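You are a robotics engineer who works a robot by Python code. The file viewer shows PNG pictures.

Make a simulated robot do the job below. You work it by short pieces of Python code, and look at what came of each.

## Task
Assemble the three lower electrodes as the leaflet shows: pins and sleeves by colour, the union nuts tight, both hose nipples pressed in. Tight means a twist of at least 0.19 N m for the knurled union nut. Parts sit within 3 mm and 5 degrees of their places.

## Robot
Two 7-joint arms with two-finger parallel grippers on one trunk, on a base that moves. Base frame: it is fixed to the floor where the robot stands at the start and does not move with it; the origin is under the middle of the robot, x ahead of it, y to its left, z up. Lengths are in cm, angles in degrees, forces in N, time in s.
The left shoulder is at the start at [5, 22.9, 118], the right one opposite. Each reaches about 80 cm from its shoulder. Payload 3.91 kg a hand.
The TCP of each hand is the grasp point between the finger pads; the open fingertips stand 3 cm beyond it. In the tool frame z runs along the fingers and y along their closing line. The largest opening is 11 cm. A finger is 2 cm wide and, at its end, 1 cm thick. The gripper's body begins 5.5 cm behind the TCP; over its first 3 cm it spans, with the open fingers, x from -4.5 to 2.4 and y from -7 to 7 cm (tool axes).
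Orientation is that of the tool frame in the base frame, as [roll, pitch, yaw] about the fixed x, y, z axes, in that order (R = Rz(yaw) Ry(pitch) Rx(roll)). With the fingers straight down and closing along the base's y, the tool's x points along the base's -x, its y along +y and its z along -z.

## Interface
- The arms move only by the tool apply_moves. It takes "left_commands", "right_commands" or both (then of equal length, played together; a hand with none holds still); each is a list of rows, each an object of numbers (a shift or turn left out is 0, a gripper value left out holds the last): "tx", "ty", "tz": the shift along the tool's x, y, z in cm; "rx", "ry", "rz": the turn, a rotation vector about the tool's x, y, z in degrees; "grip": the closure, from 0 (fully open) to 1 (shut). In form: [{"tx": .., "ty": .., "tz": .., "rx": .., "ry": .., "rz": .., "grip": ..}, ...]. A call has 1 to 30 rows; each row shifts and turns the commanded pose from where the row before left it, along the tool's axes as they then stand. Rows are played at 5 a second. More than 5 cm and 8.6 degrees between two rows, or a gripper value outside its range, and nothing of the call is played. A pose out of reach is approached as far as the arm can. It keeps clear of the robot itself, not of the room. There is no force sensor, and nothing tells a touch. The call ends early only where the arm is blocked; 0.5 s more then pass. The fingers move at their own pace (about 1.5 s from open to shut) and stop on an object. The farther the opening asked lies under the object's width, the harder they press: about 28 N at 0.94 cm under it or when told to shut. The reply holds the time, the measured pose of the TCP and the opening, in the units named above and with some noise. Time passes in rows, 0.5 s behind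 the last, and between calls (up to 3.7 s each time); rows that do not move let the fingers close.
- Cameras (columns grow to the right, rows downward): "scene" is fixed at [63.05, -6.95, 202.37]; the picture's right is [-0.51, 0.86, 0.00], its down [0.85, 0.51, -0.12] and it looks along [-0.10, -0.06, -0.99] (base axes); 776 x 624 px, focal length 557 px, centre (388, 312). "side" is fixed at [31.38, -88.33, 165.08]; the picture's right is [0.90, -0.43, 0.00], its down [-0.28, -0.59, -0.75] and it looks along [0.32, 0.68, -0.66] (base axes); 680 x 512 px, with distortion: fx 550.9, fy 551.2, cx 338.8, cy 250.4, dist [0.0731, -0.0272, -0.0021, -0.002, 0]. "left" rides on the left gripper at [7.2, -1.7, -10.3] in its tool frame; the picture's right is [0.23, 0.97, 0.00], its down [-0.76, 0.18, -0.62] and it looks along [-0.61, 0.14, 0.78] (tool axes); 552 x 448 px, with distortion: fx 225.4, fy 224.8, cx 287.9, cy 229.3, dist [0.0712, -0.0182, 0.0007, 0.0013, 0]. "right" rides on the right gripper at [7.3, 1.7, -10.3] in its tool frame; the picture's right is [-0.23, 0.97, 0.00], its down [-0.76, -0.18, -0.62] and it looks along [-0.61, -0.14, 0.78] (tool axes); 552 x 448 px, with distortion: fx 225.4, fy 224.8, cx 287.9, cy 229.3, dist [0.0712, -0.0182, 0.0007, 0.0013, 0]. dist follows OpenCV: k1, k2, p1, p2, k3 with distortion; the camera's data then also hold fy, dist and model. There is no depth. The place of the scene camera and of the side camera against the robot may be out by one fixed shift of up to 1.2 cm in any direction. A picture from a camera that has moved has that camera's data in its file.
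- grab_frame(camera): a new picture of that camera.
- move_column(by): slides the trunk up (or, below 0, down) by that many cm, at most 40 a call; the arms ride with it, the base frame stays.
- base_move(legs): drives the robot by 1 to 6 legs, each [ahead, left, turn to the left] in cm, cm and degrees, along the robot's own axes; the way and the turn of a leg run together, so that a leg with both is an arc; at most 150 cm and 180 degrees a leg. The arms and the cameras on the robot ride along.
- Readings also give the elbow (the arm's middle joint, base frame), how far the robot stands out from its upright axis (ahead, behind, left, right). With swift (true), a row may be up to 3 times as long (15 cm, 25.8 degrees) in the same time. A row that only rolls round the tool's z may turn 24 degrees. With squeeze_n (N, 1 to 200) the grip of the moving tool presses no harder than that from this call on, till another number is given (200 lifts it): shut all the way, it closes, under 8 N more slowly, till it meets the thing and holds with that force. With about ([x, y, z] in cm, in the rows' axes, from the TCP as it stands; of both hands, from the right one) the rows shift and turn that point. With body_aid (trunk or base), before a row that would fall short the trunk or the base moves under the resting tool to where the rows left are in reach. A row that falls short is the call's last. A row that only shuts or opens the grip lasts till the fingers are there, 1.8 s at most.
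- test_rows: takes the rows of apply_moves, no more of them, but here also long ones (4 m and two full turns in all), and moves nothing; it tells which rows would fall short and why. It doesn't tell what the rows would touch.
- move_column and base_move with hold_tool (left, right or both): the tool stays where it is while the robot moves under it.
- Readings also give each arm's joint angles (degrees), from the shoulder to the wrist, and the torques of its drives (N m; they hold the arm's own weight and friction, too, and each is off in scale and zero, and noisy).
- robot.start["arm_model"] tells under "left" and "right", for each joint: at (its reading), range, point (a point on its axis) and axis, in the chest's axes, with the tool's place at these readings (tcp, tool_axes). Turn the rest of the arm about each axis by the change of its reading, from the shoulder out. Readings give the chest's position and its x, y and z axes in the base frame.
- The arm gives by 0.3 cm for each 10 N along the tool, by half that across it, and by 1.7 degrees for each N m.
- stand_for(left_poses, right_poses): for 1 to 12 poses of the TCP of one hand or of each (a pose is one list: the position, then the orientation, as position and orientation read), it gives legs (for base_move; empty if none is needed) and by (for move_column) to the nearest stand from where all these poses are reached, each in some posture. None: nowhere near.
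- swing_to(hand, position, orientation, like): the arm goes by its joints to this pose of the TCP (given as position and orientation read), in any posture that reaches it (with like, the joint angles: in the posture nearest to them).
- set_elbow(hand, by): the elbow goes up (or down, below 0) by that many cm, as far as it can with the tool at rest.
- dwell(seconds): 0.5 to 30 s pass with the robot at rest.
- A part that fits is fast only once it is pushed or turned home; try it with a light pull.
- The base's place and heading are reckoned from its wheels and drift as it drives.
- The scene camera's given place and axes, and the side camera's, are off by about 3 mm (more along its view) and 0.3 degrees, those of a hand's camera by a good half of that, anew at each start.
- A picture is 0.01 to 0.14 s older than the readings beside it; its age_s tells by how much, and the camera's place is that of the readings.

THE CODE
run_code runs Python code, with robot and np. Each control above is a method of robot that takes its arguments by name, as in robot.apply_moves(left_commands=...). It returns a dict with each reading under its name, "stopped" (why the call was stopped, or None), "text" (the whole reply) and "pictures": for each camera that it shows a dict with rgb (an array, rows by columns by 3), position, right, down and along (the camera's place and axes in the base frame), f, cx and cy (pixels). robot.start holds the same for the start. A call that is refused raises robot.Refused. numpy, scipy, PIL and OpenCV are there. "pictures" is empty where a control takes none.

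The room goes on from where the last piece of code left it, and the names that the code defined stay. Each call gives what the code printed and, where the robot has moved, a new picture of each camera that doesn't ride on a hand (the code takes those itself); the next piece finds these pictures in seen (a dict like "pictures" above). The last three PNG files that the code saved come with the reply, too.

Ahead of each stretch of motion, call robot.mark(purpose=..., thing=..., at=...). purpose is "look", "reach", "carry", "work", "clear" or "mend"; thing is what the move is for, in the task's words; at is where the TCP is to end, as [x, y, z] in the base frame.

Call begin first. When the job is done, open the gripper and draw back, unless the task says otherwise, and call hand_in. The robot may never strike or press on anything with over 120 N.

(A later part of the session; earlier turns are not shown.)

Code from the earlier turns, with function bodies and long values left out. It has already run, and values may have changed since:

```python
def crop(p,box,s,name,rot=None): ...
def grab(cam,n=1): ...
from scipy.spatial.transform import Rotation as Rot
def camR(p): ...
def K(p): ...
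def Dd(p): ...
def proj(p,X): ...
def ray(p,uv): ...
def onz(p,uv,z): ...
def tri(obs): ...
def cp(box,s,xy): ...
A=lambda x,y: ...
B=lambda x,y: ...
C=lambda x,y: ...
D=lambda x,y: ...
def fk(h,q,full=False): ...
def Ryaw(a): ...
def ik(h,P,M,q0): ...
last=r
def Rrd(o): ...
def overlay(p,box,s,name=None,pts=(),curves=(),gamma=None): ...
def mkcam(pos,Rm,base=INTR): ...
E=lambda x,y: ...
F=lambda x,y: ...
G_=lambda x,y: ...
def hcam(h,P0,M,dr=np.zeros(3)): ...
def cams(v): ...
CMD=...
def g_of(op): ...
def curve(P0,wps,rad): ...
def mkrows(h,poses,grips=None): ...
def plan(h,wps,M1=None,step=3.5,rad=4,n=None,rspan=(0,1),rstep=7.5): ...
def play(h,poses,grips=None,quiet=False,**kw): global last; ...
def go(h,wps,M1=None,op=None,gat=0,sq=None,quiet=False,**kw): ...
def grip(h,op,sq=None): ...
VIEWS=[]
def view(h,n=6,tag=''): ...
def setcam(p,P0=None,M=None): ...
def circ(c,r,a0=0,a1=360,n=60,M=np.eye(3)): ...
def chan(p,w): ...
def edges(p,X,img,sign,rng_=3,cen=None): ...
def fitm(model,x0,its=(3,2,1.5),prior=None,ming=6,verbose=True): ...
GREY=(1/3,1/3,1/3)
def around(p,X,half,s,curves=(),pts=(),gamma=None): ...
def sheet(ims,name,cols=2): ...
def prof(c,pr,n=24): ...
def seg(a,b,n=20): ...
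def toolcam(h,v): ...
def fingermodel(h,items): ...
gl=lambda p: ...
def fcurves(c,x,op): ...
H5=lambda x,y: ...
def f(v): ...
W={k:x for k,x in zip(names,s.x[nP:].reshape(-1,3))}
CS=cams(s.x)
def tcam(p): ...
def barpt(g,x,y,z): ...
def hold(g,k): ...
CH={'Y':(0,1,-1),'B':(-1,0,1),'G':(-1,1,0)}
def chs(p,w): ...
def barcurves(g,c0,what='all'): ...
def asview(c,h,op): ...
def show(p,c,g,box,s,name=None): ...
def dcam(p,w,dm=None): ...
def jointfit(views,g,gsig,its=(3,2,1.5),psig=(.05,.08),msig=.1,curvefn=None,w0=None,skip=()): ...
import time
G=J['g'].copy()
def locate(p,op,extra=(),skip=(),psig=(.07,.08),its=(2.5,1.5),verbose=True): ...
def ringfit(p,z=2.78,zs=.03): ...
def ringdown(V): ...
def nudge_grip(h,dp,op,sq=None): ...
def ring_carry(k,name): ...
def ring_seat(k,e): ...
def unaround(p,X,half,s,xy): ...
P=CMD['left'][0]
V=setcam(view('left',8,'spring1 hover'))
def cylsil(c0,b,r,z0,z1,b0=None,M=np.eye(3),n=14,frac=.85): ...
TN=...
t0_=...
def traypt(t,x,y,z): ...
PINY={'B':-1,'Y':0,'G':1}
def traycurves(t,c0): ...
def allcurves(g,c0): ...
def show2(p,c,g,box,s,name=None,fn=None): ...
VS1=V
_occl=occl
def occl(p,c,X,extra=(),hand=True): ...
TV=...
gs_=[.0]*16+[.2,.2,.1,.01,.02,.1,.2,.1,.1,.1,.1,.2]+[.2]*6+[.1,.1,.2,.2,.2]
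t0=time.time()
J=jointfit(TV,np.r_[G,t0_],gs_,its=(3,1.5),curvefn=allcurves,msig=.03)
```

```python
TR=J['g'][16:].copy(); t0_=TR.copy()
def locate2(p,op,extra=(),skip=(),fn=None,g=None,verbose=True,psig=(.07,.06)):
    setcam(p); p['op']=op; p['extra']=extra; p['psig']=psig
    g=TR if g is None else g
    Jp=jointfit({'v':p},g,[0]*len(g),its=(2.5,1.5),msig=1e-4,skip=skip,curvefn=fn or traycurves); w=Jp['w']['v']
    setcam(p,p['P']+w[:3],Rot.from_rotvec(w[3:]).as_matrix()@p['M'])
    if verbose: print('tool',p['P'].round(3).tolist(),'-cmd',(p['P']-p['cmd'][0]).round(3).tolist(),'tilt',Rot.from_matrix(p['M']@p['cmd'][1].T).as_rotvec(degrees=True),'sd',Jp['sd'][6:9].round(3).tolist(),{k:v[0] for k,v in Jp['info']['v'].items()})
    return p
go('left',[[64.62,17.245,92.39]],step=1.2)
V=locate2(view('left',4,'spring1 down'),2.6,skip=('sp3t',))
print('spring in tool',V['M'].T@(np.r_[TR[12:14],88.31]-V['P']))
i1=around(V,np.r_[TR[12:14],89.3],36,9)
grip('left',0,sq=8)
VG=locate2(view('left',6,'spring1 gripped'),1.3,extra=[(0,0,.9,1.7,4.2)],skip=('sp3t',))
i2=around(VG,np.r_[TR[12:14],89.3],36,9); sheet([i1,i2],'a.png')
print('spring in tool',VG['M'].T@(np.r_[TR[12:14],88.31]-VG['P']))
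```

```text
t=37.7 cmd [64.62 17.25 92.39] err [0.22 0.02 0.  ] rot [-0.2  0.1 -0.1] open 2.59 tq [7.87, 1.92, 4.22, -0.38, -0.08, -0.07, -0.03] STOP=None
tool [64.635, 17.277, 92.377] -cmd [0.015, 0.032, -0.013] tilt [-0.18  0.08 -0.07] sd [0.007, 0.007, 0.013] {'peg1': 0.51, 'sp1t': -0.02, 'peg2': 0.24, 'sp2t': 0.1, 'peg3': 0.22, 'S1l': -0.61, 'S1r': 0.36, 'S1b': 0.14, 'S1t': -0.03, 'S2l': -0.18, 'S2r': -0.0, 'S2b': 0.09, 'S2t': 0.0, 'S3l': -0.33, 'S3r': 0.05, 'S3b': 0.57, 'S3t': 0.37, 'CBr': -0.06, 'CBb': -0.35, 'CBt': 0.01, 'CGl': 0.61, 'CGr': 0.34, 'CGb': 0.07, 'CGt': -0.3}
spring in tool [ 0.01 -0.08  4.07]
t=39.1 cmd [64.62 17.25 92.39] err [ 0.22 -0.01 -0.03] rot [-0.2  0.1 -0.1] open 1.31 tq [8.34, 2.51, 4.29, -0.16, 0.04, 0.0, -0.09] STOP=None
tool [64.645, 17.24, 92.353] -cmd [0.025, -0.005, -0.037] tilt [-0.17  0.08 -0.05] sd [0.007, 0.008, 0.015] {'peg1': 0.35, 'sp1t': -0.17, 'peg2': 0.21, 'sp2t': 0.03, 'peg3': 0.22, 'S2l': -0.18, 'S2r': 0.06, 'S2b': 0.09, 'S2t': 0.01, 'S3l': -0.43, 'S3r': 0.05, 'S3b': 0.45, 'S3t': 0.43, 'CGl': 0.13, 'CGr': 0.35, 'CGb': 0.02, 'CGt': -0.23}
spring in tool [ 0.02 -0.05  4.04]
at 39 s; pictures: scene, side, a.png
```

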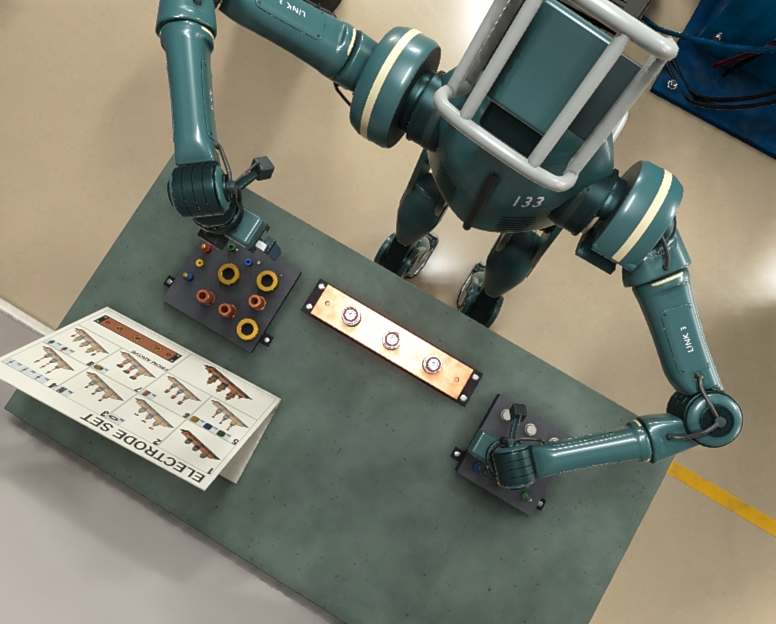

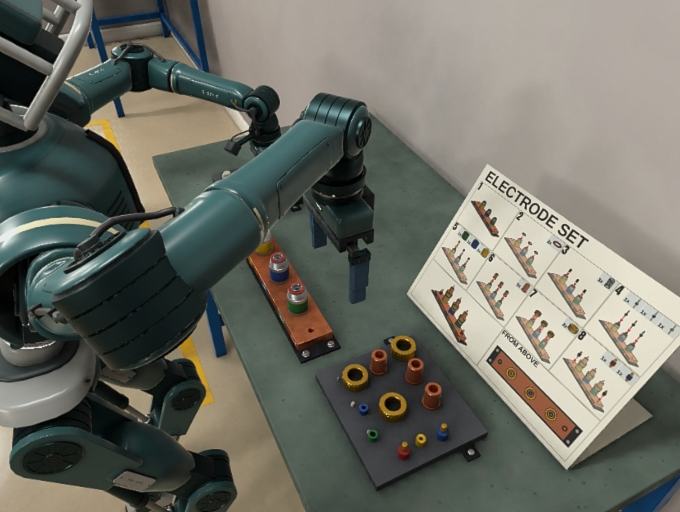

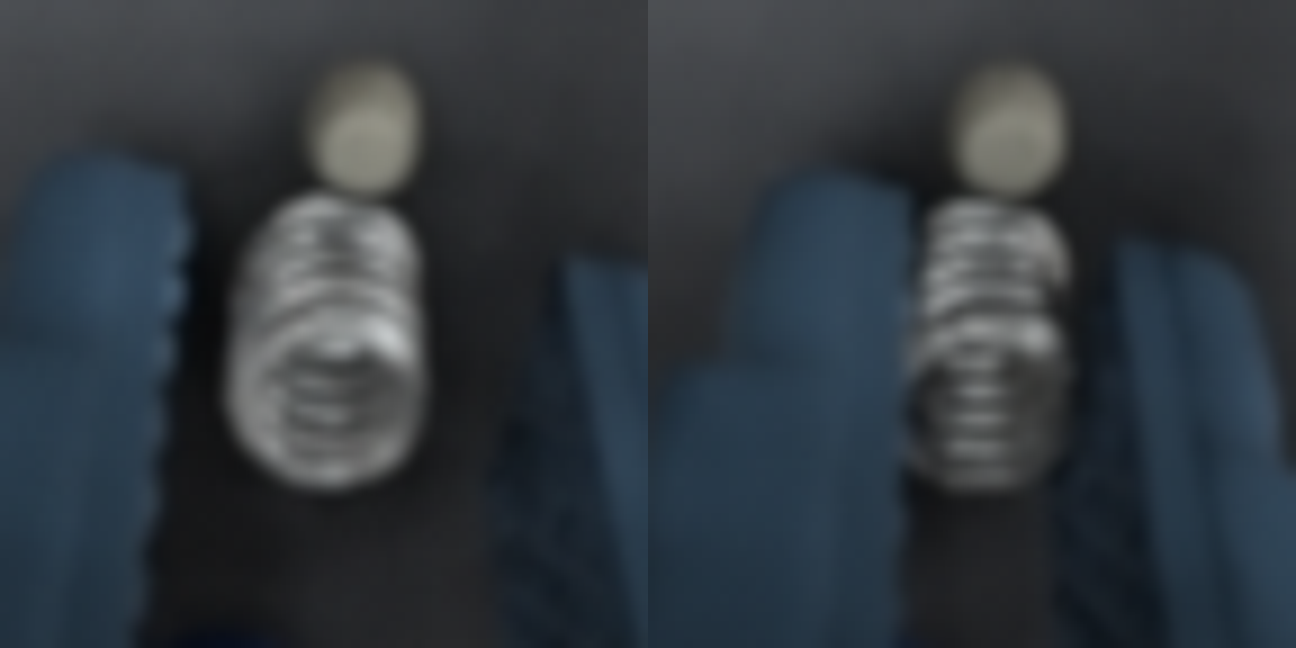

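```python
def setcam(p,P0=None,M=None):
    h=p['h']
    if P0 is None:
        P0=.25*np.array(p['rd'][h+'_position'])+.75*p['cmd'][0]
        M=Rot.from_matrix([Rrd(p['rd'][h+'_orientation']),p['cmd'][1]]).mean(weights=[.75,.25]).as_matrix()
    p['P']=P0; p['M']=M
    c=hcam(h,P0,M); p.update({k:c[k] for k in('position','right','down','along')}); return p
NAME={'Y':'yellow','B':'blue','G':'green'}
SKIPSH=('Ysh','Bsh','Gsh')
def spring_look(k,sp,tag):
    V=locate(view('left',8,tag),1.3,[(0,0,.9,1.7,4.2)],skip=SKIPSH); b=hold(G,k)
    e=V['P']+V['M']@sp-b; print('spring foot rel holder',e)
    c=tcam(V); cv=[circ(V['P']+V['M']@(sp-[0,0,z]),.68,n=20) for z in(.24,2.11)]+[circ(b+[0,0,5.8],.77,n=24)]
    return V,e,[around(V,b+[0,0,6.2],36,9),around(V,b+[0,0,6.2],36,9,cv)]
def spring_carry(k,sp):
    b=hold(G,k); robot.mark(purpose='carry',thing='spring to the %s holder'%NAME[k],at=[b[0],b[1],92.93+sp[2]])
    P0=CMD['left'][0]; t=b[:2]+[sp[0]+.03,0.02]
    go('left',[P0+[0,0,8.5],[*t,100.5],[*t,93.75+sp[2]]],rad=4,step=3.8)
    return spring_look(k,sp,'spring over '+k)
sp=np.array([.02,0,4.04]); V,e,ims=spring_carry('Y',sp); sheet(ims,'a.png')
```

```text
t=41.7 cmd [56.27 -0.89 97.79] err [ 0.03 -0.09 -0.06] rot [-0.2  0.  -0. ] open 1.31 tq [8.09, 2.02, 4.06, -0.1, -0.04, -0.07, -0.06] STOP=None
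tool [56.223, -0.888, 97.753] -cmd [-0.046, 0.003, -0.037] tilt [-0.04 -0.01 -0.08] sd [0.014, 0.015, 0.017] {'Yb0': (0.11, 24), 'Yb1': (0.17, 24), 'Bb0': (-0.38, 24), 'Bb1': (0.09, 21), 'Gb0': (0.35, 24), 'Gb1': (-0.04, 17), 'hL': (0.04, 20), 'hLend': (0.08, 14), 'far': (0.04, 40)}
spring foot rel holder [-0.02  0.02  6.23]
at 42 s; pictures: scene, side, a.png
```

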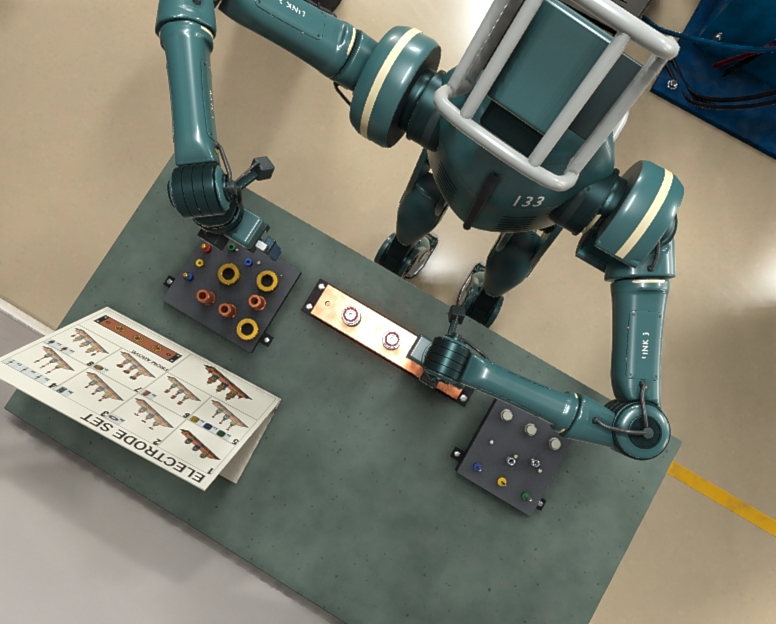

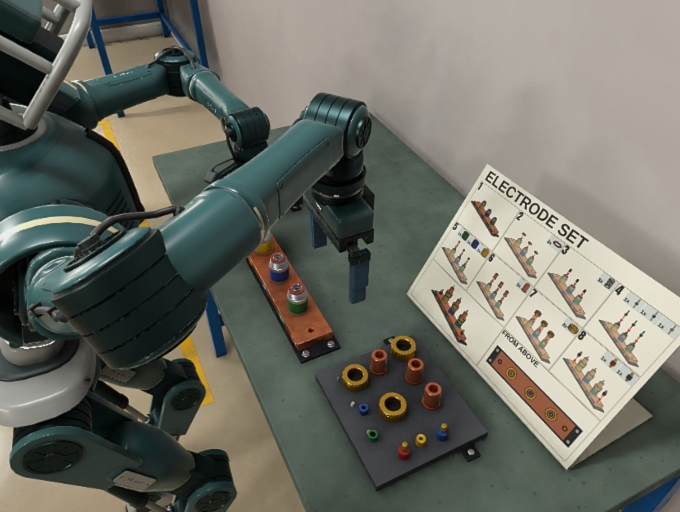

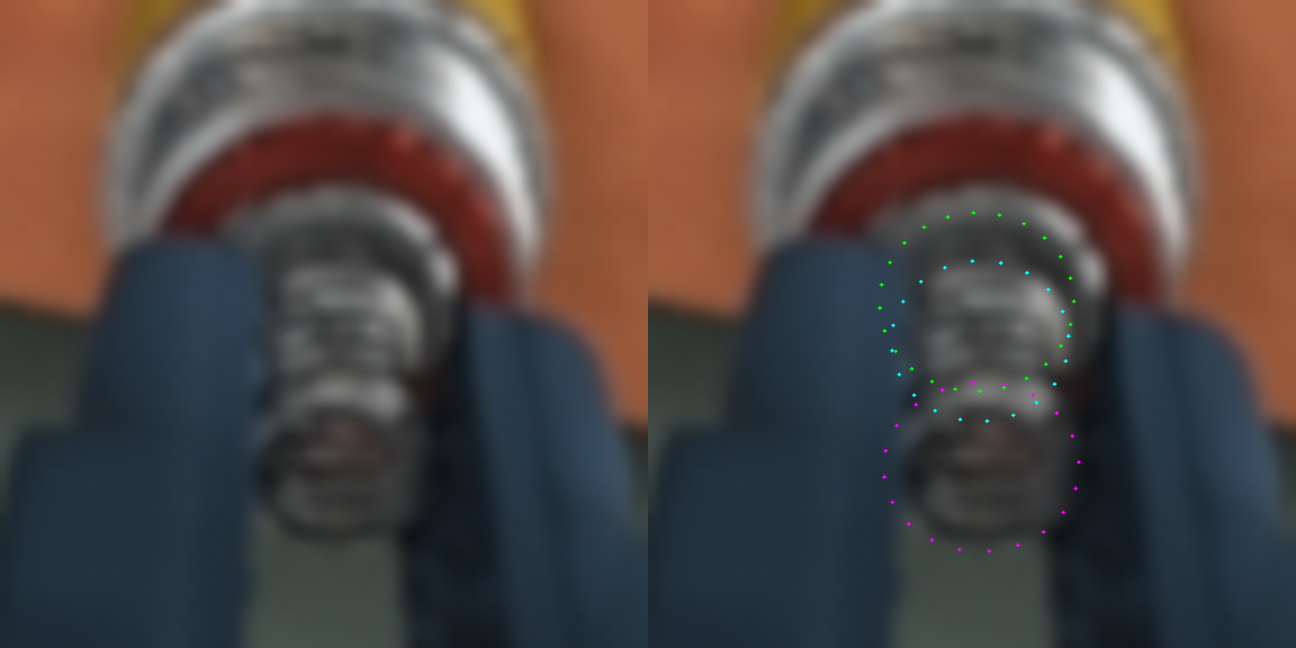

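```python
def spring_seat(k,sp,e):
    P=CMD['left'][0]; t=P-[e[0],e[1],0]
    go('left',[t-[0,0,.2],t-[0,0,e[2]-5.45]],step=.4,rad=.15)
    return spring_look(k,sp,'spring in '+k)
V,e,ims=spring_seat('Y',sp,e); sheet(ims,'a.png')
```

```text
t=42.5 cmd [56.28 -0.91 97.01] err [-0.09 -0.08 -0.12] rot [-0.2  0.1  0. ] open 1.31 tq [8.23, 1.88, 4.23, -0.02, -0.04, -0.02, -0.05] STOP=None
tool [56.194, -0.891, 96.978] -cmd [-0.091, 0.02, -0.032] tilt [-0.07  0.05 -0.08] sd [0.013, 0.014, 0.016] {'Yb0': (0.08, 24), 'Yb1': (0.22, 24), 'Bb0': (-0.28, 24), 'Bb1': (0.1, 21), 'Gb0': (0.27, 24), 'Gb1': (-0.14, 14), 'hL': (-0.02, 20), 'hLend': (-0.02, 14), 'far': (0.05, 39)}
spring foot rel holder [-0.05  0.02  5.45]
at 43 s; pictures: scene, side, a.png
```

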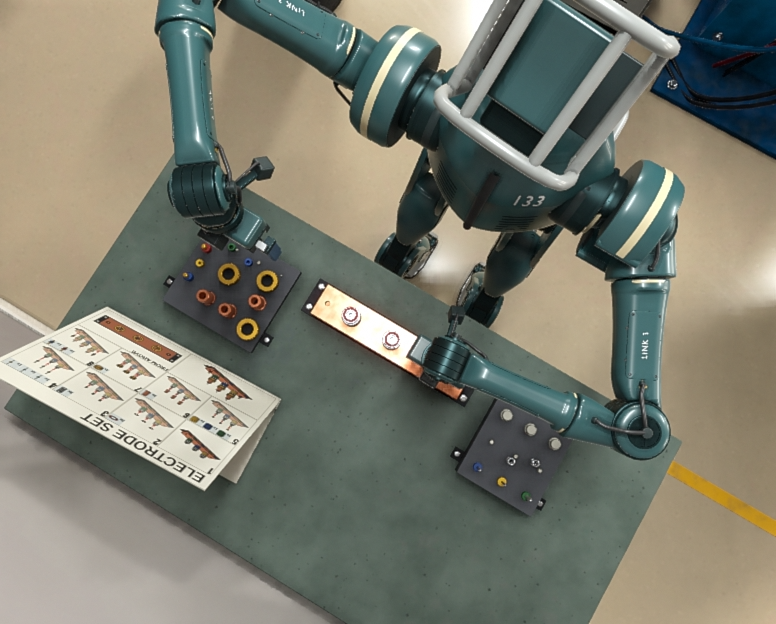

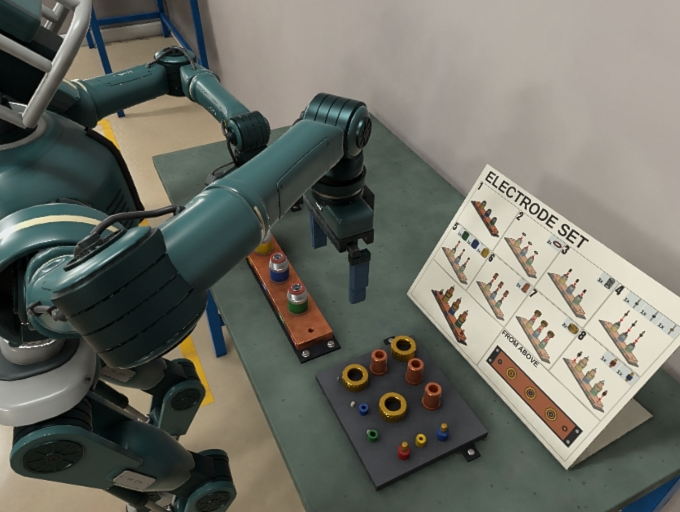

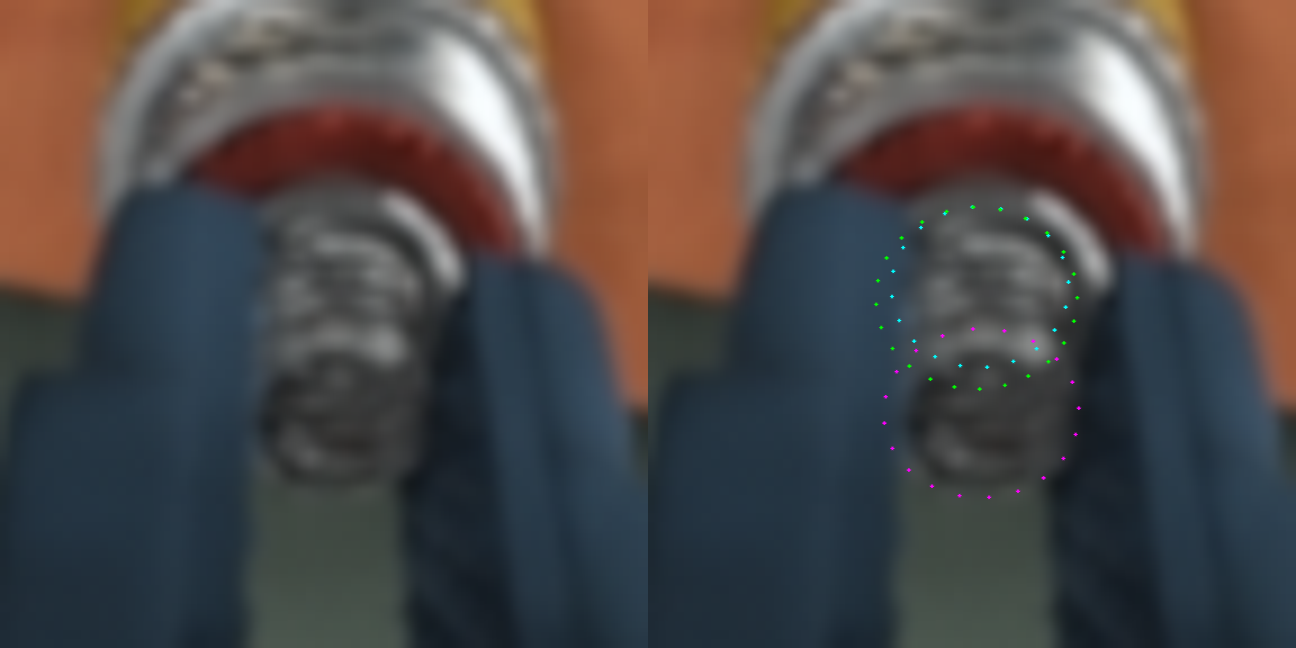

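```python
def spring_release(k):
    b=hold(G,k); robot.mark(purpose='clear',thing='spring in the %s holder'%NAME[k],at=[b[0],b[1],100])
    grip('left',2.6); V=locate(view('left',8,'spring released '+k),2.6,[(0,0,.9,1.7,4.2)],skip=SKIPSH,verbose=False)
    cv=[circ(b+[0,0,5.45+z],.68,n=20) for z in(.24,2.11)]
    return [around(V,b+[0,0,6.2],36,9),around(V,b+[0,0,6.2],36,9,cv)]
sheet(spring_release('Y'),'a.png')
```

```text
t=43.1 cmd [56.28 -0.91 97.01] err [-0.09 -0.08 -0.12] rot [-0.2  0.1  0. ] open 2.64 tq [8.19, 1.4, 4.24, -0.37, 0.03, 0.01, -0.08] STOP=None
at 43 s; pictures: scene, side, a.png
```

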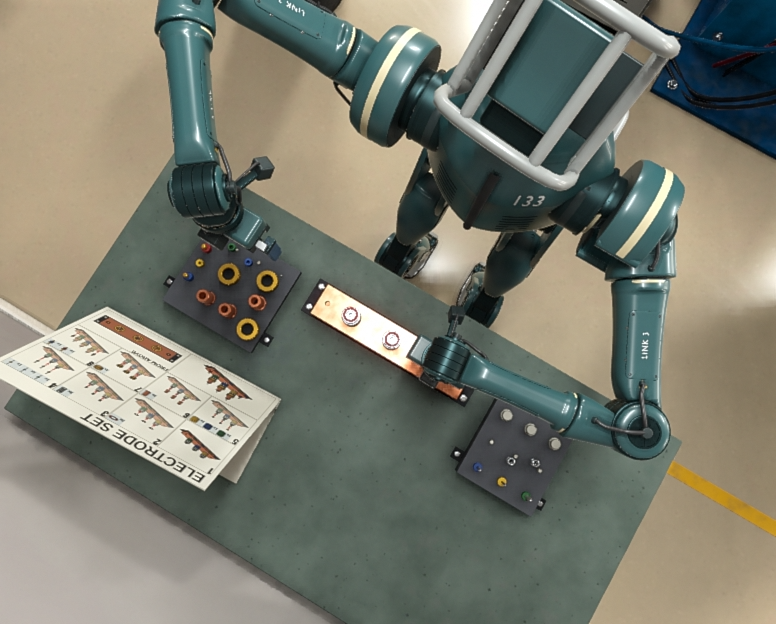

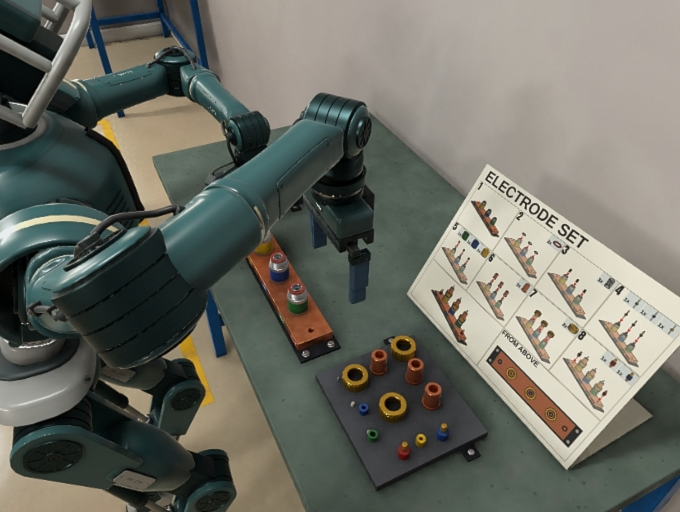

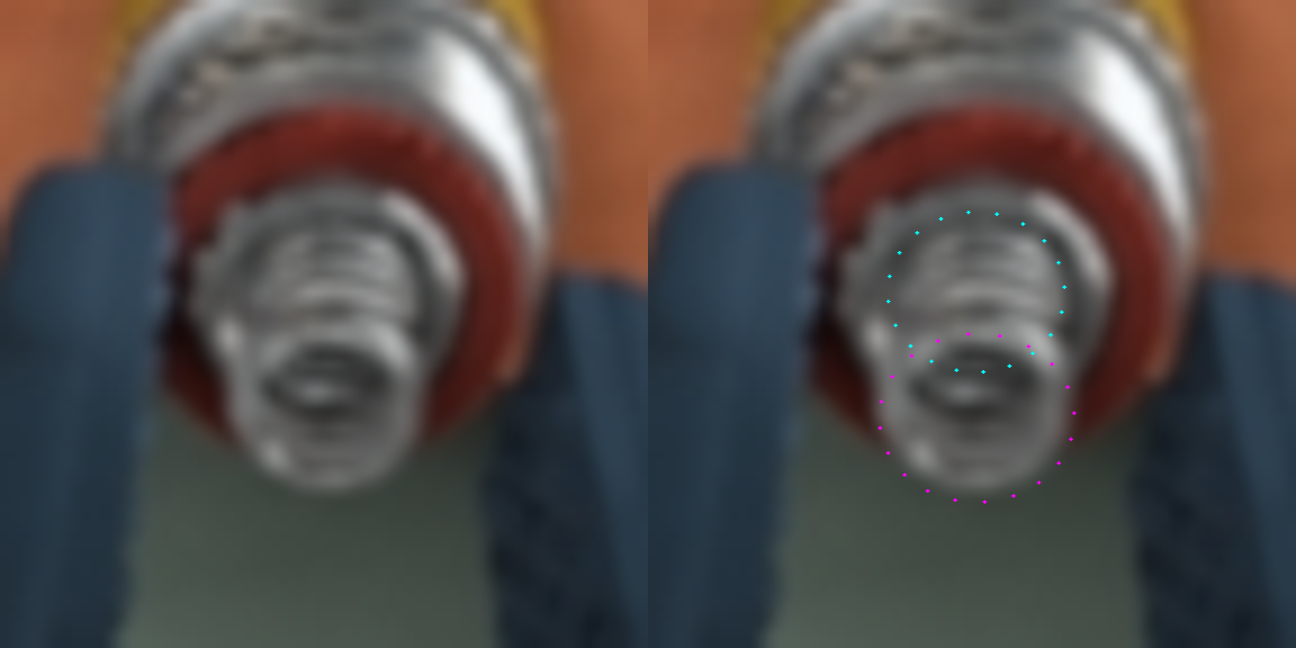

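```python
GONE=['S1'+q for q in 'lrbt']+['sp3t']
def spring_fetch(i):
    s_=TR[12+2*i:14+2*i]; robot.mark(purpose='reach',thing=['first','second','third'][i]+' spring',at=[*s_,92.38])
    P=CMD['left'][0]; t=s_+[0.0,0.02]
    go('left',[[P[0],P[1],101],[*t,99.5],[*t,92.38]],rad=3.5,step=4)
    V=locate2(view('left',4,'spring%d down'%(i+1)),2.6,skip=GONE)
    e=V['M'].T@(np.r_[s_,88.31]-V['P']); print('spring in tool',e)
    ims=[around(V,np.r_[s_,89.3],36,6)]
    if np.abs(e[:2]).max()>.2: return None,ims
    grip('left',0,sq=8)
    V=locate2(view('left',6,'spring%d gripped'%(i+1)),1.3,extra=[(0,0,.9,1.7,4.2)],skip=GONE)
    e=V['M'].T@(np.r_[s_,88.31]-V['P']); print('spring in tool',e); ims.append(around(V,np.r_[s_,89.3],36,6))
    GONE.extend('S%d'%(i+1)+q for q in 'lrbt')
    return np.array([e[0],0,e[2]]),ims
def spring_carry(k,sp):
    b=hold(G,k); robot.mark(purpose='carry',thing='spring to the %s holder'%NAME[k],at=[b[0],b[1],92.93+sp[2]])
    P0=CMD['left'][0]; t=b[:2]+[sp[0]+.05,0.0]
    go('left',[P0+[0,0,8.7],[*t,101.2],[*t,93.75+sp[2]]],rad=4,step=4)
    return spring_look(k,sp,'spring over '+k)
sp,ims=spring_fetch(1); sheet(ims,'a.png')
if sp is not None and 1.2<last['left_opening']<1.45:
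    V,e,ims=spring_carry('B',sp); sheet(ims,'b.png')
```

```text
t=45.9 cmd [64.54 22.05 92.38] err [-0.12 -0.01 -0.13] rot [-0.2  0.1  0. ] open 2.64 tq [7.6, 3.07, 4.41, -0.23, -0.02, -0.02, -0.1] STOP=None
tool [64.526, 22.038, 92.287] -cmd [-0.017, -0.009, -0.093] tilt [-0.12  0.11 -0.03] sd [0.006, 0.006, 0.011] {'peg1': 0.55, 'sp1t': -0.22, 'peg2': 0.56, 'sp2t': -0.25, 'peg3': 0.25, 'S2l': 0.07, 'S2r': -0.14, 'S2b': 0.21, 'S2t': 0.04, 'S3l': 0.0, 'S3r': 0.05, 'S3b': 0.22, 'S3t': 0.6, 'CBl': 0.28, 'CBb': 0.12, 'CBt': -0.35, 'CYl': 0.02, 'CYr': -0.29, 'CYb': -0.34, 'CYt': -0.39}
spring in tool [-0.02 -0.    3.98]
t=47.3 cmd [64.54 22.05 92.38] err [-0.14  0.09 -0.12] rot [-0.2  0.1  0.1] open 1.31 tq [7.84, 2.75, 4.37, -0.19, 0.04, 0.01, -0.09] STOP=None
tool [64.461, 22.029, 92.279] -cmd [-0.082, -0.018, -0.101] tilt [-0.12  0.11  0.05] sd [0.006, 0.007, 0.012] {'peg1': 0.44, 'sp1t': -0.28, 'peg2': 0.58, 'sp2t': -0.29, 'peg3': 0.25, 'S3l': 0.17, 'S3r': 0.06, 'S3b': 0.28, 'S3t': 0.61, 'CBl': 0.24, 'CBr': 0.38, 'CBb': 0.29, 'CBt': -0.14, 'CGr': -0.2}
spring in tool [-0.09  0.01  3.97]
t=50.7 cmd [ 56.26 -10.43  97.72] err [-0.07 -0.03 -0.08] rot [-0.2 -0.   0.1] open 1.31 tq [8.66, 1.77, 4.42, -0.13, -0.02, -0.04, -0.06] STOP=None
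tool [56.118, -10.489, 97.536] -cmd [-0.137, -0.059, -0.183] tilt [-0.04  0.04 -0.04] sd [0.013, 0.015, 0.013] {'Yb0': (0.16, 22), 'Yb1': (-0.07, 24), 'Bb0': (-0.36, 24), 'Bb1': (0.01, 18), 'Gb0': (-0.18, 24), 'Gb1': (-0.04, 20), 'hL': (0.19, 14), 'hLend': (0.06, 14), 'hR': (0.24, 20), 'hRend': (-0.14, 14), 'far': (-0.1, 37)}
spring foot rel holder [-0.09 -0.06  6.08]
at 51 s; pictures: scene, side, a.png, b.png
```

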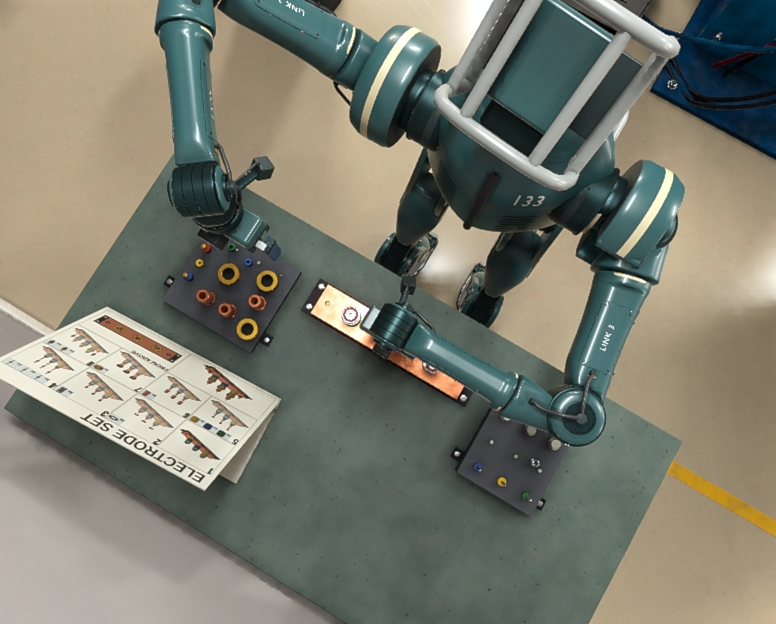

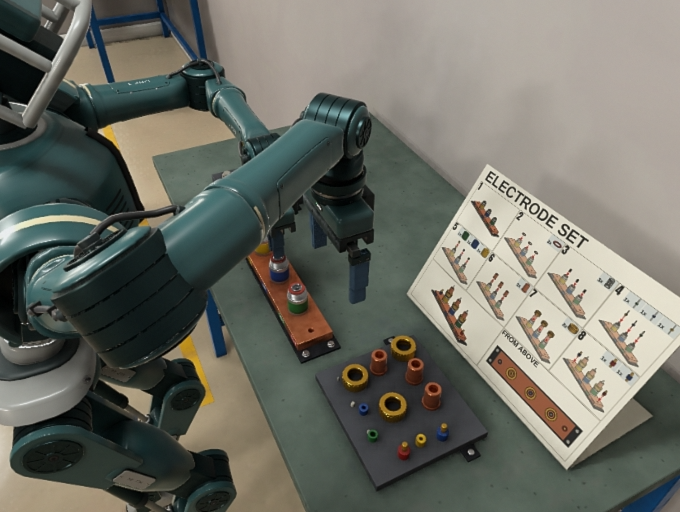

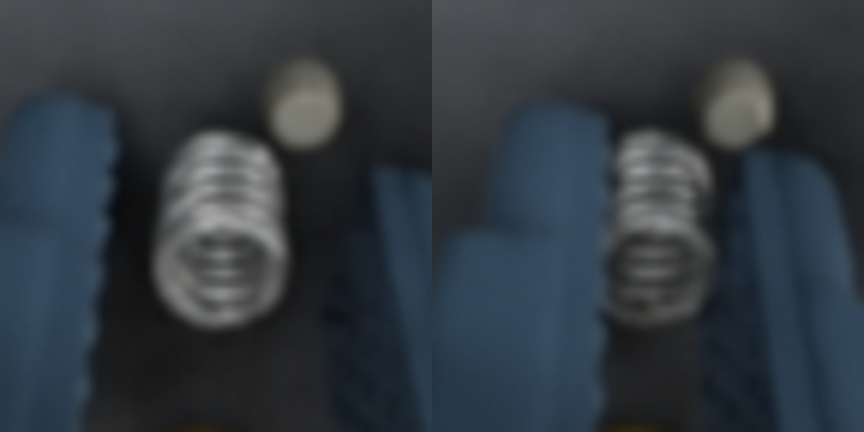

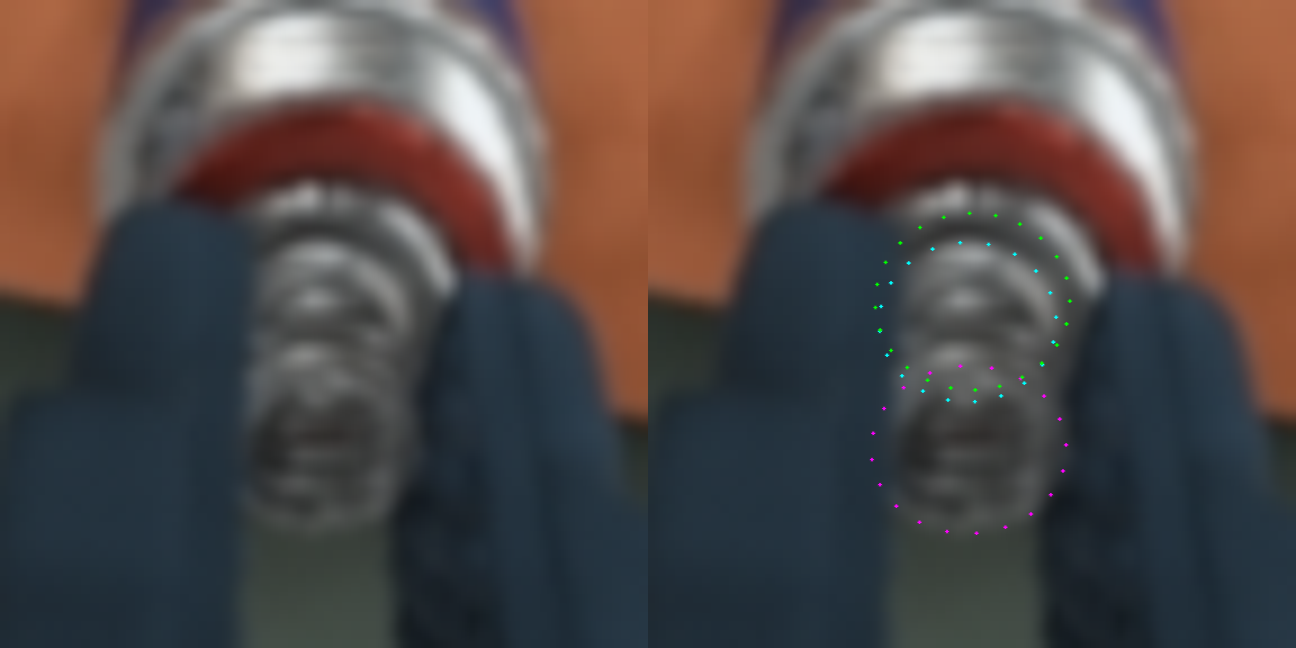

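```python
V,e,ims=spring_seat('B',sp,e)
if np.hypot(*e[:2])<.11 and e[2]<5.56: ims+=spring_release('B')
sheet(ims,'a.png')
```

```text
t=51.6 cmd [ 56.35 -10.37  97.08] err [-0.09  0.04 -0.07] rot [-0.2  0.1  0.1] open 1.31 tq [8.77, 0.86, 4.32, -0.52, -0.05, -0.04, -0.11] STOP=None
tool [56.227, -10.401, 96.973] -cmd [-0.118, -0.033, -0.112] tilt [-0.05  0.1  -0.03] sd [0.013, 0.014, 0.012] {'Yb0': (0.12, 23), 'Yb1': (-0.03, 24), 'Bb0': (-0.44, 24), 'Bb1': (-0.01, 19), 'Gb0': (-0.11, 24), 'Gb1': (-0.03, 20), 'hL': (0.09, 14), 'hLend': (0.04, 13), 'hR': (0.32, 20), 'hRend': (-0.11, 14), 'far': (-0.11, 35)}
spring foot rel holder [0.01 0.03 5.52]
t=52.2 cmd [ 56.35 -10.37  97.08] err [-0.09  0.03 -0.07] rot [-0.2  0.1  0.1] open 2.64 tq [8.84, 1.3, 4.38, -0.33, 0.04, 0.0, -0.07] STOP=None
at 52 s; pictures: scene, side, a.png
```

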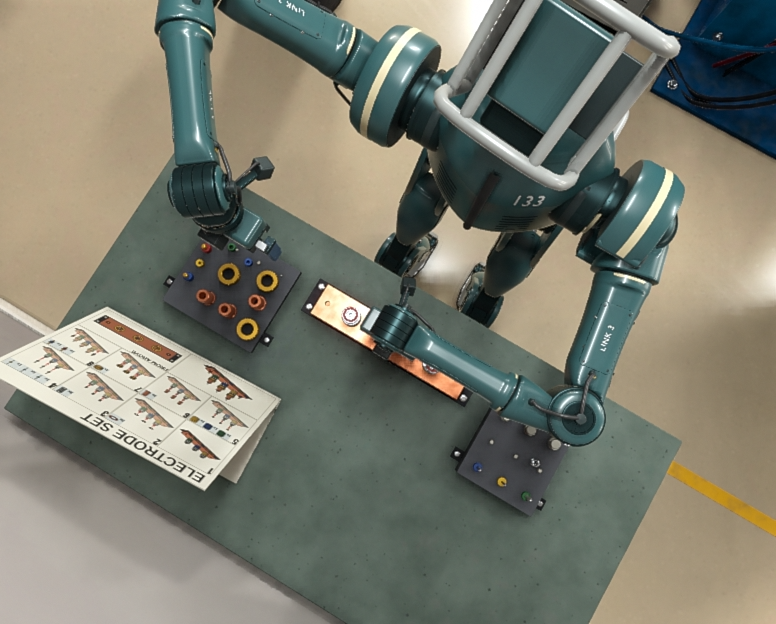

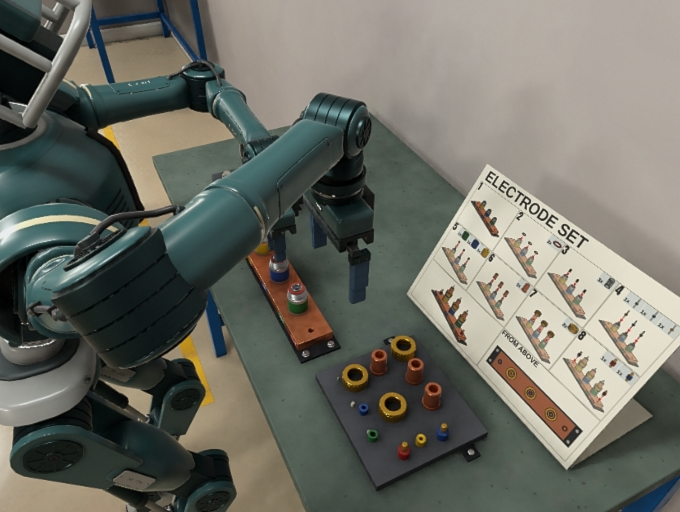

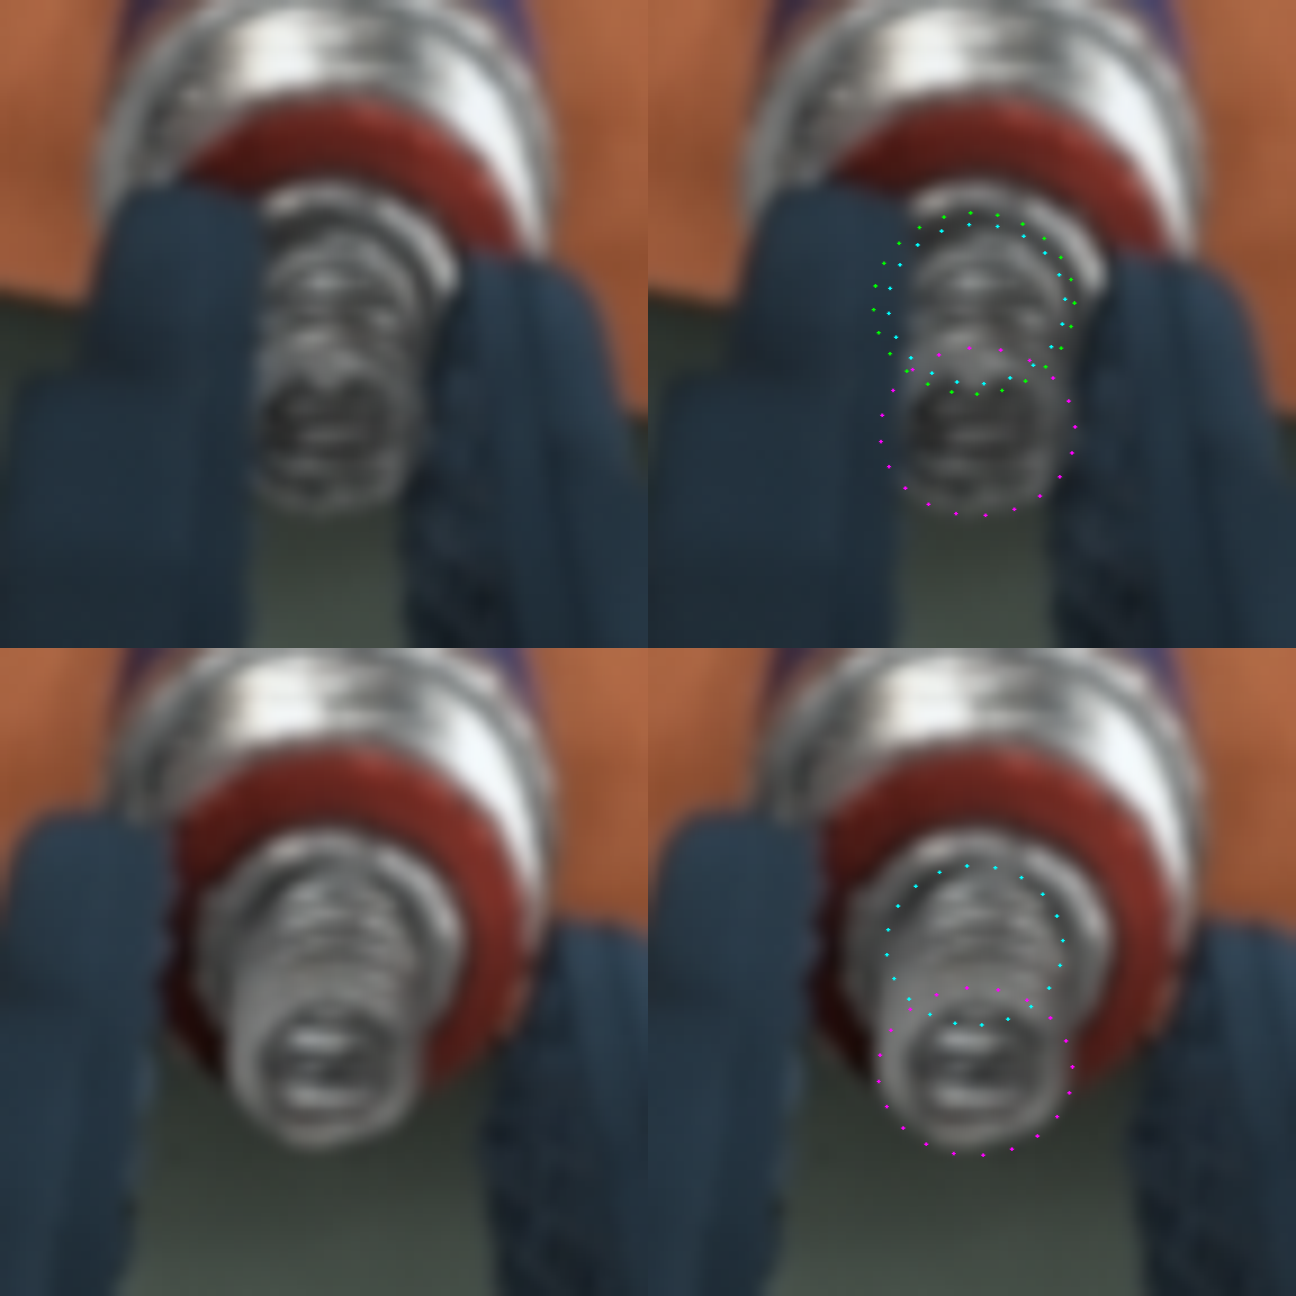

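```python
import inspect
def spring_fetch(i,z=92.38):
    s_=TR[12+2*i:14+2*i]; robot.mark(purpose='reach',thing=['first','second','third'][i]+' spring',at=[*s_,z])
    P=CMD['left'][0]; t=s_+[0.0,0.02]
    go('left',[[P[0],P[1],101],[*t,100],[*t,z]],rad=3.5,step=4)
    V=locate2(view('left',4,'spring%d down'%(i+1)),2.6,skip=GONE)
    e=V['M'].T@(np.r_[s_,88.31]-V['P']); print('spring in tool',e)
    ims=[around(V,np.r_[s_,89.3],36,6)]
    if np.abs(e[:2]).max()>.2: return None,ims
    grip('left',0,sq=8)
    V=locate2(view('left',6,'spring%d gripped'%(i+1)),1.3,extra=[(0,0,.9,1.7,4.2)],skip=GONE)
    e=V['M'].T@(np.r_[s_,88.31]-V['P']); print('spring in tool',e); ims.append(around(V,np.r_[s_,89.3],36,6))
    GONE.extend('S%d'%(i+1)+q for q in 'lrbt')
    return np.array([e[0],0,e[2]]),ims
sp,ims=spring_fetch(2,92.52); sheet(ims,'a.png')
if sp is not None and 1.2<last['left_opening']<1.45:
    V,e,ims=spring_carry('G',sp); sheet(ims,'b.png')
```

```text
t=55.7 cmd [62.4  26.4  92.52] err [-0.    0.01 -0.17] rot [-0.2  0.1  0.1] open 2.64 tq [7.11, 2.82, 4.31, -0.15, -0.02, -0.03, -0.08] STOP=None
tool [62.415, 26.448, 92.421] -cmd [0.013, 0.046, -0.099] tilt [-0.12  0.06  0.04] sd [0.007, 0.007, 0.014] {'peg1': 0.35, 'sp1t': -0.13, 'peg2': 0.72, 'sp2t': -0.12, 'peg3': 0.17, 'S3l': -0.29, 'S3r': 0.31, 'S3b': -0.08, 'S3t': 0.38, 'CBb': 0.07, 'CGb': -0.38}
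spring in tool [ 0.01 -0.06  4.11]
t=57.1 cmd [62.4  26.4  92.52] err [ 0.01 -0.   -0.16] rot [-0.2  0.1  0.1] open 1.3 tq [7.13, 2.93, 4.36, -0.36, 0.02, -0.01, -0.09] STOP=None
tool [62.425, 26.437, 92.413] -cmd [0.023, 0.035, -0.107] tilt [-0.13  0.06  0.04] sd [0.008, 0.008, 0.015] {'peg1': 0.36, 'sp1t': -0.06, 'peg2': 0.72, 'sp2t': 0.02, 'peg3': 0.06, 'CBb': -0.17, 'CYb': -0.3}
spring in tool [ 0.02 -0.05  4.1 ]
t=61.4 cmd [ 56.44 -19.95  97.85] err [-0.11 -0.1  -0.09] rot [-0.2  0.1  0.1] open 1.3 tq [8.87, 1.54, 4.5, -0.16, -0.07, -0.05, -0.06] STOP=None
tool [56.297, -19.937, 97.791] -cmd [-0.143, 0.011, -0.062] tilt [-0.07  0.11 -0.02] sd [0.015, 0.015, 0.018] {'Yb0': (0.05, 24), 'Yb1': (-0.19, 24), 'Bb0': (0.0, 24), 'Bb1': (0.07, 21), 'Gb0': (-0.08, 24), 'Gb1': (0.14, 18), 'hR': (-0.12, 20), 'hRend': (-0.13, 14), 'far': (-0.12, 40)}
spring foot rel holder [-0.1   0.01  6.2 ]
at 61 s; pictures: scene, side, a.png, b.png
```

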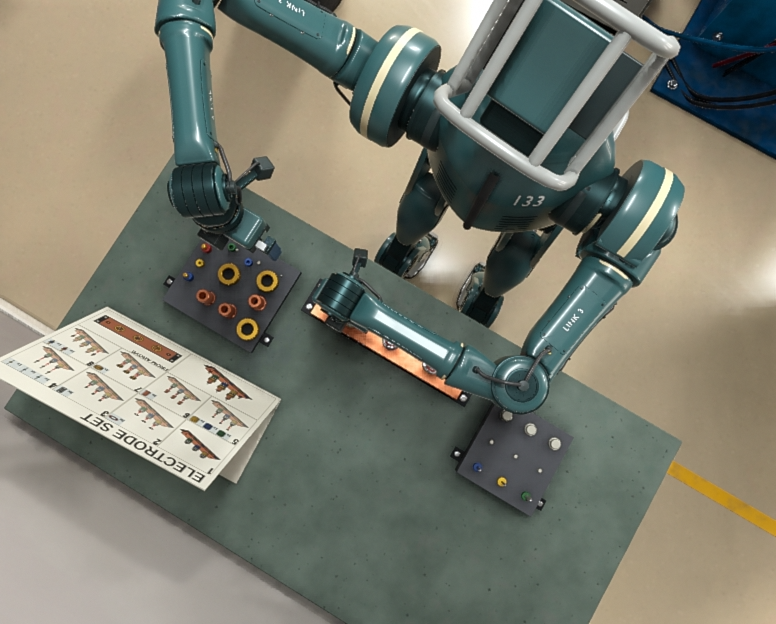

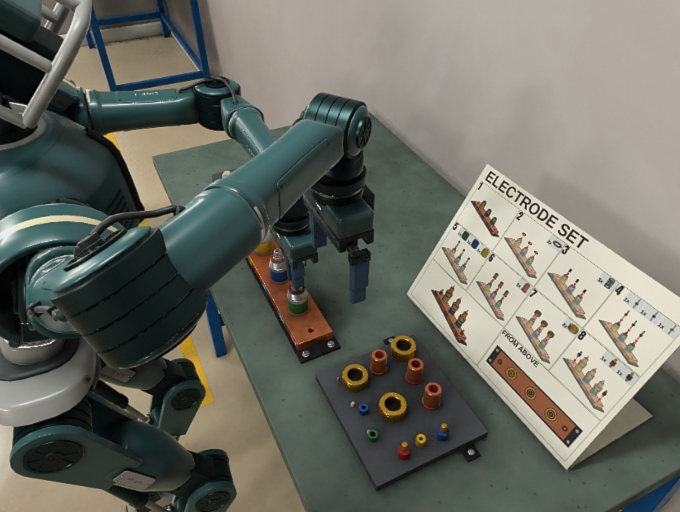

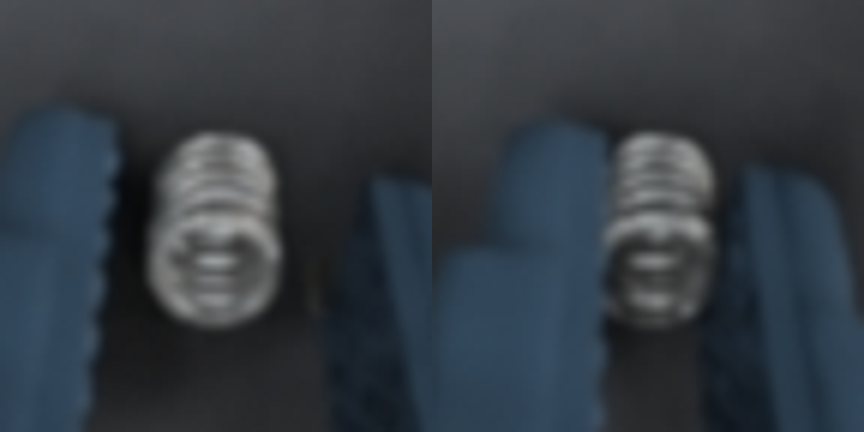

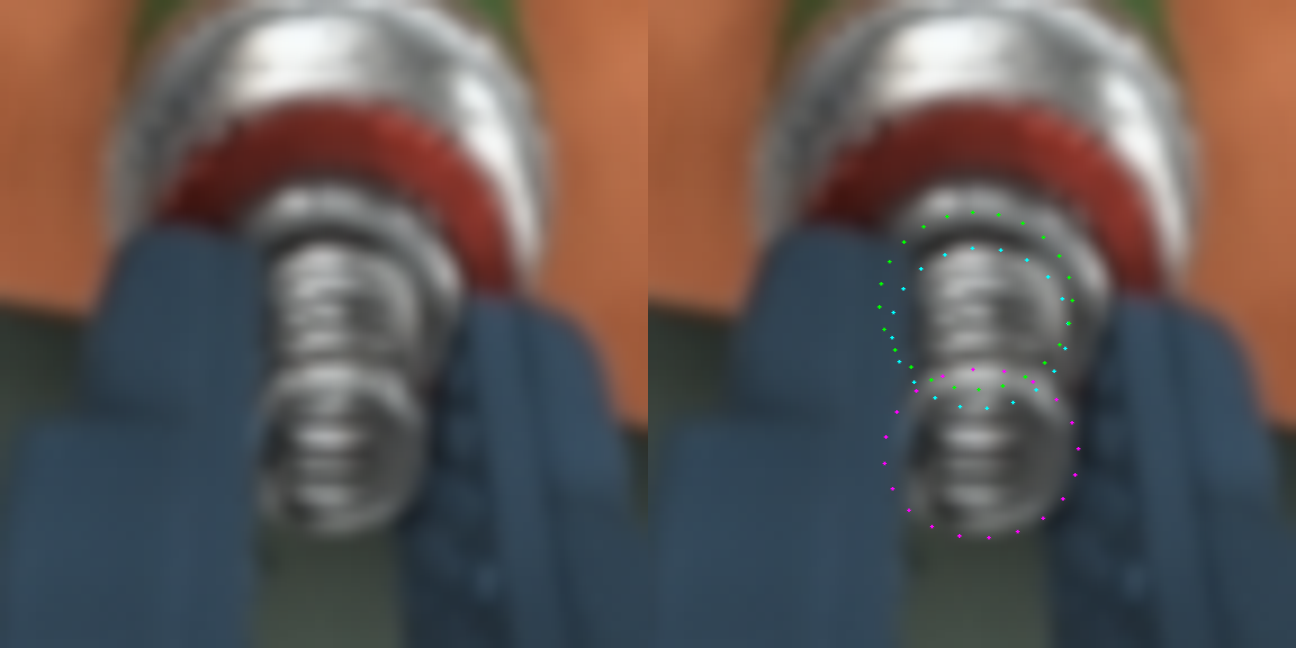

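```python
V,e,ims=spring_seat('G',sp,e+[0,0,.03])
if np.hypot(*e[:2])<.11 and e[2]<5.56: ims+=spring_release('G')
sheet(ims,'a.png')
print({k:traypt(TR,TR[18],PINY[k]*TR[4],0.) for k in 'BYG'})
print([(i,v['tag']) for i,v in enumerate(VIEWS)][14:])
```

```text
t=62.3 cmd [ 56.54 -19.96  97.07] err [-0.02 -0.07 -0.09] rot [-0.1  0.1  0.1] open 1.3 tq [8.68, 1.28, 4.29, -0.32, -0.05, -0.12, -0.09] STOP=None
tool [56.427, -19.965, 97.016] -cmd [-0.114, -0.01, -0.053] tilt [-0.01  0.1   0.  ] sd [0.014, 0.014, 0.018] {'Yb0': (0.11, 24), 'Yb1': (-0.14, 24), 'Bb0': (-0.0, 24), 'Bb1': (0.02, 21), 'Gb0': (-0.11, 24), 'Gb1': (0.04, 18), 'hR': (-0.23, 20), 'hRend': (-0.08, 14), 'far': (-0.1, 39)}
spring foot rel holder [ 0.03 -0.02  5.43]
t=62.8 cmd [ 56.54 -19.96  97.07] err [-0.02 -0.07 -0.1 ] rot [-0.1  0.1  0.1] open 2.63 tq [8.96, 0.61, 4.41, -0.43, 0.04, 0.0, -0.08] STOP=None
{'B': array([69.04, 17.19, 88.55]), 'Y': array([68.99, 22.7 , 88.55]), 'G': array([68.94, 28.2 , 88.55])}
[(14, 'spring1 hover'), (15, 'spring1 down'), (16, 'spring1 gripped'), (17, 'spring over Y'), (18, 'spring in Y'), (19, 'spring released Y'), (20, 'spring2 down'), (21, 'spring2 gripped'), (22, 'spring over B'), (23, 'spring in B'), (24, 'spring released B'), (25, 'spring3 down'), (26, 'spring3 gripped'), (27, 'spring over G'), (28, 'spring in G'), (29, 'spring released G')]
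at 63 s; pictures: scene, side, a.png
```

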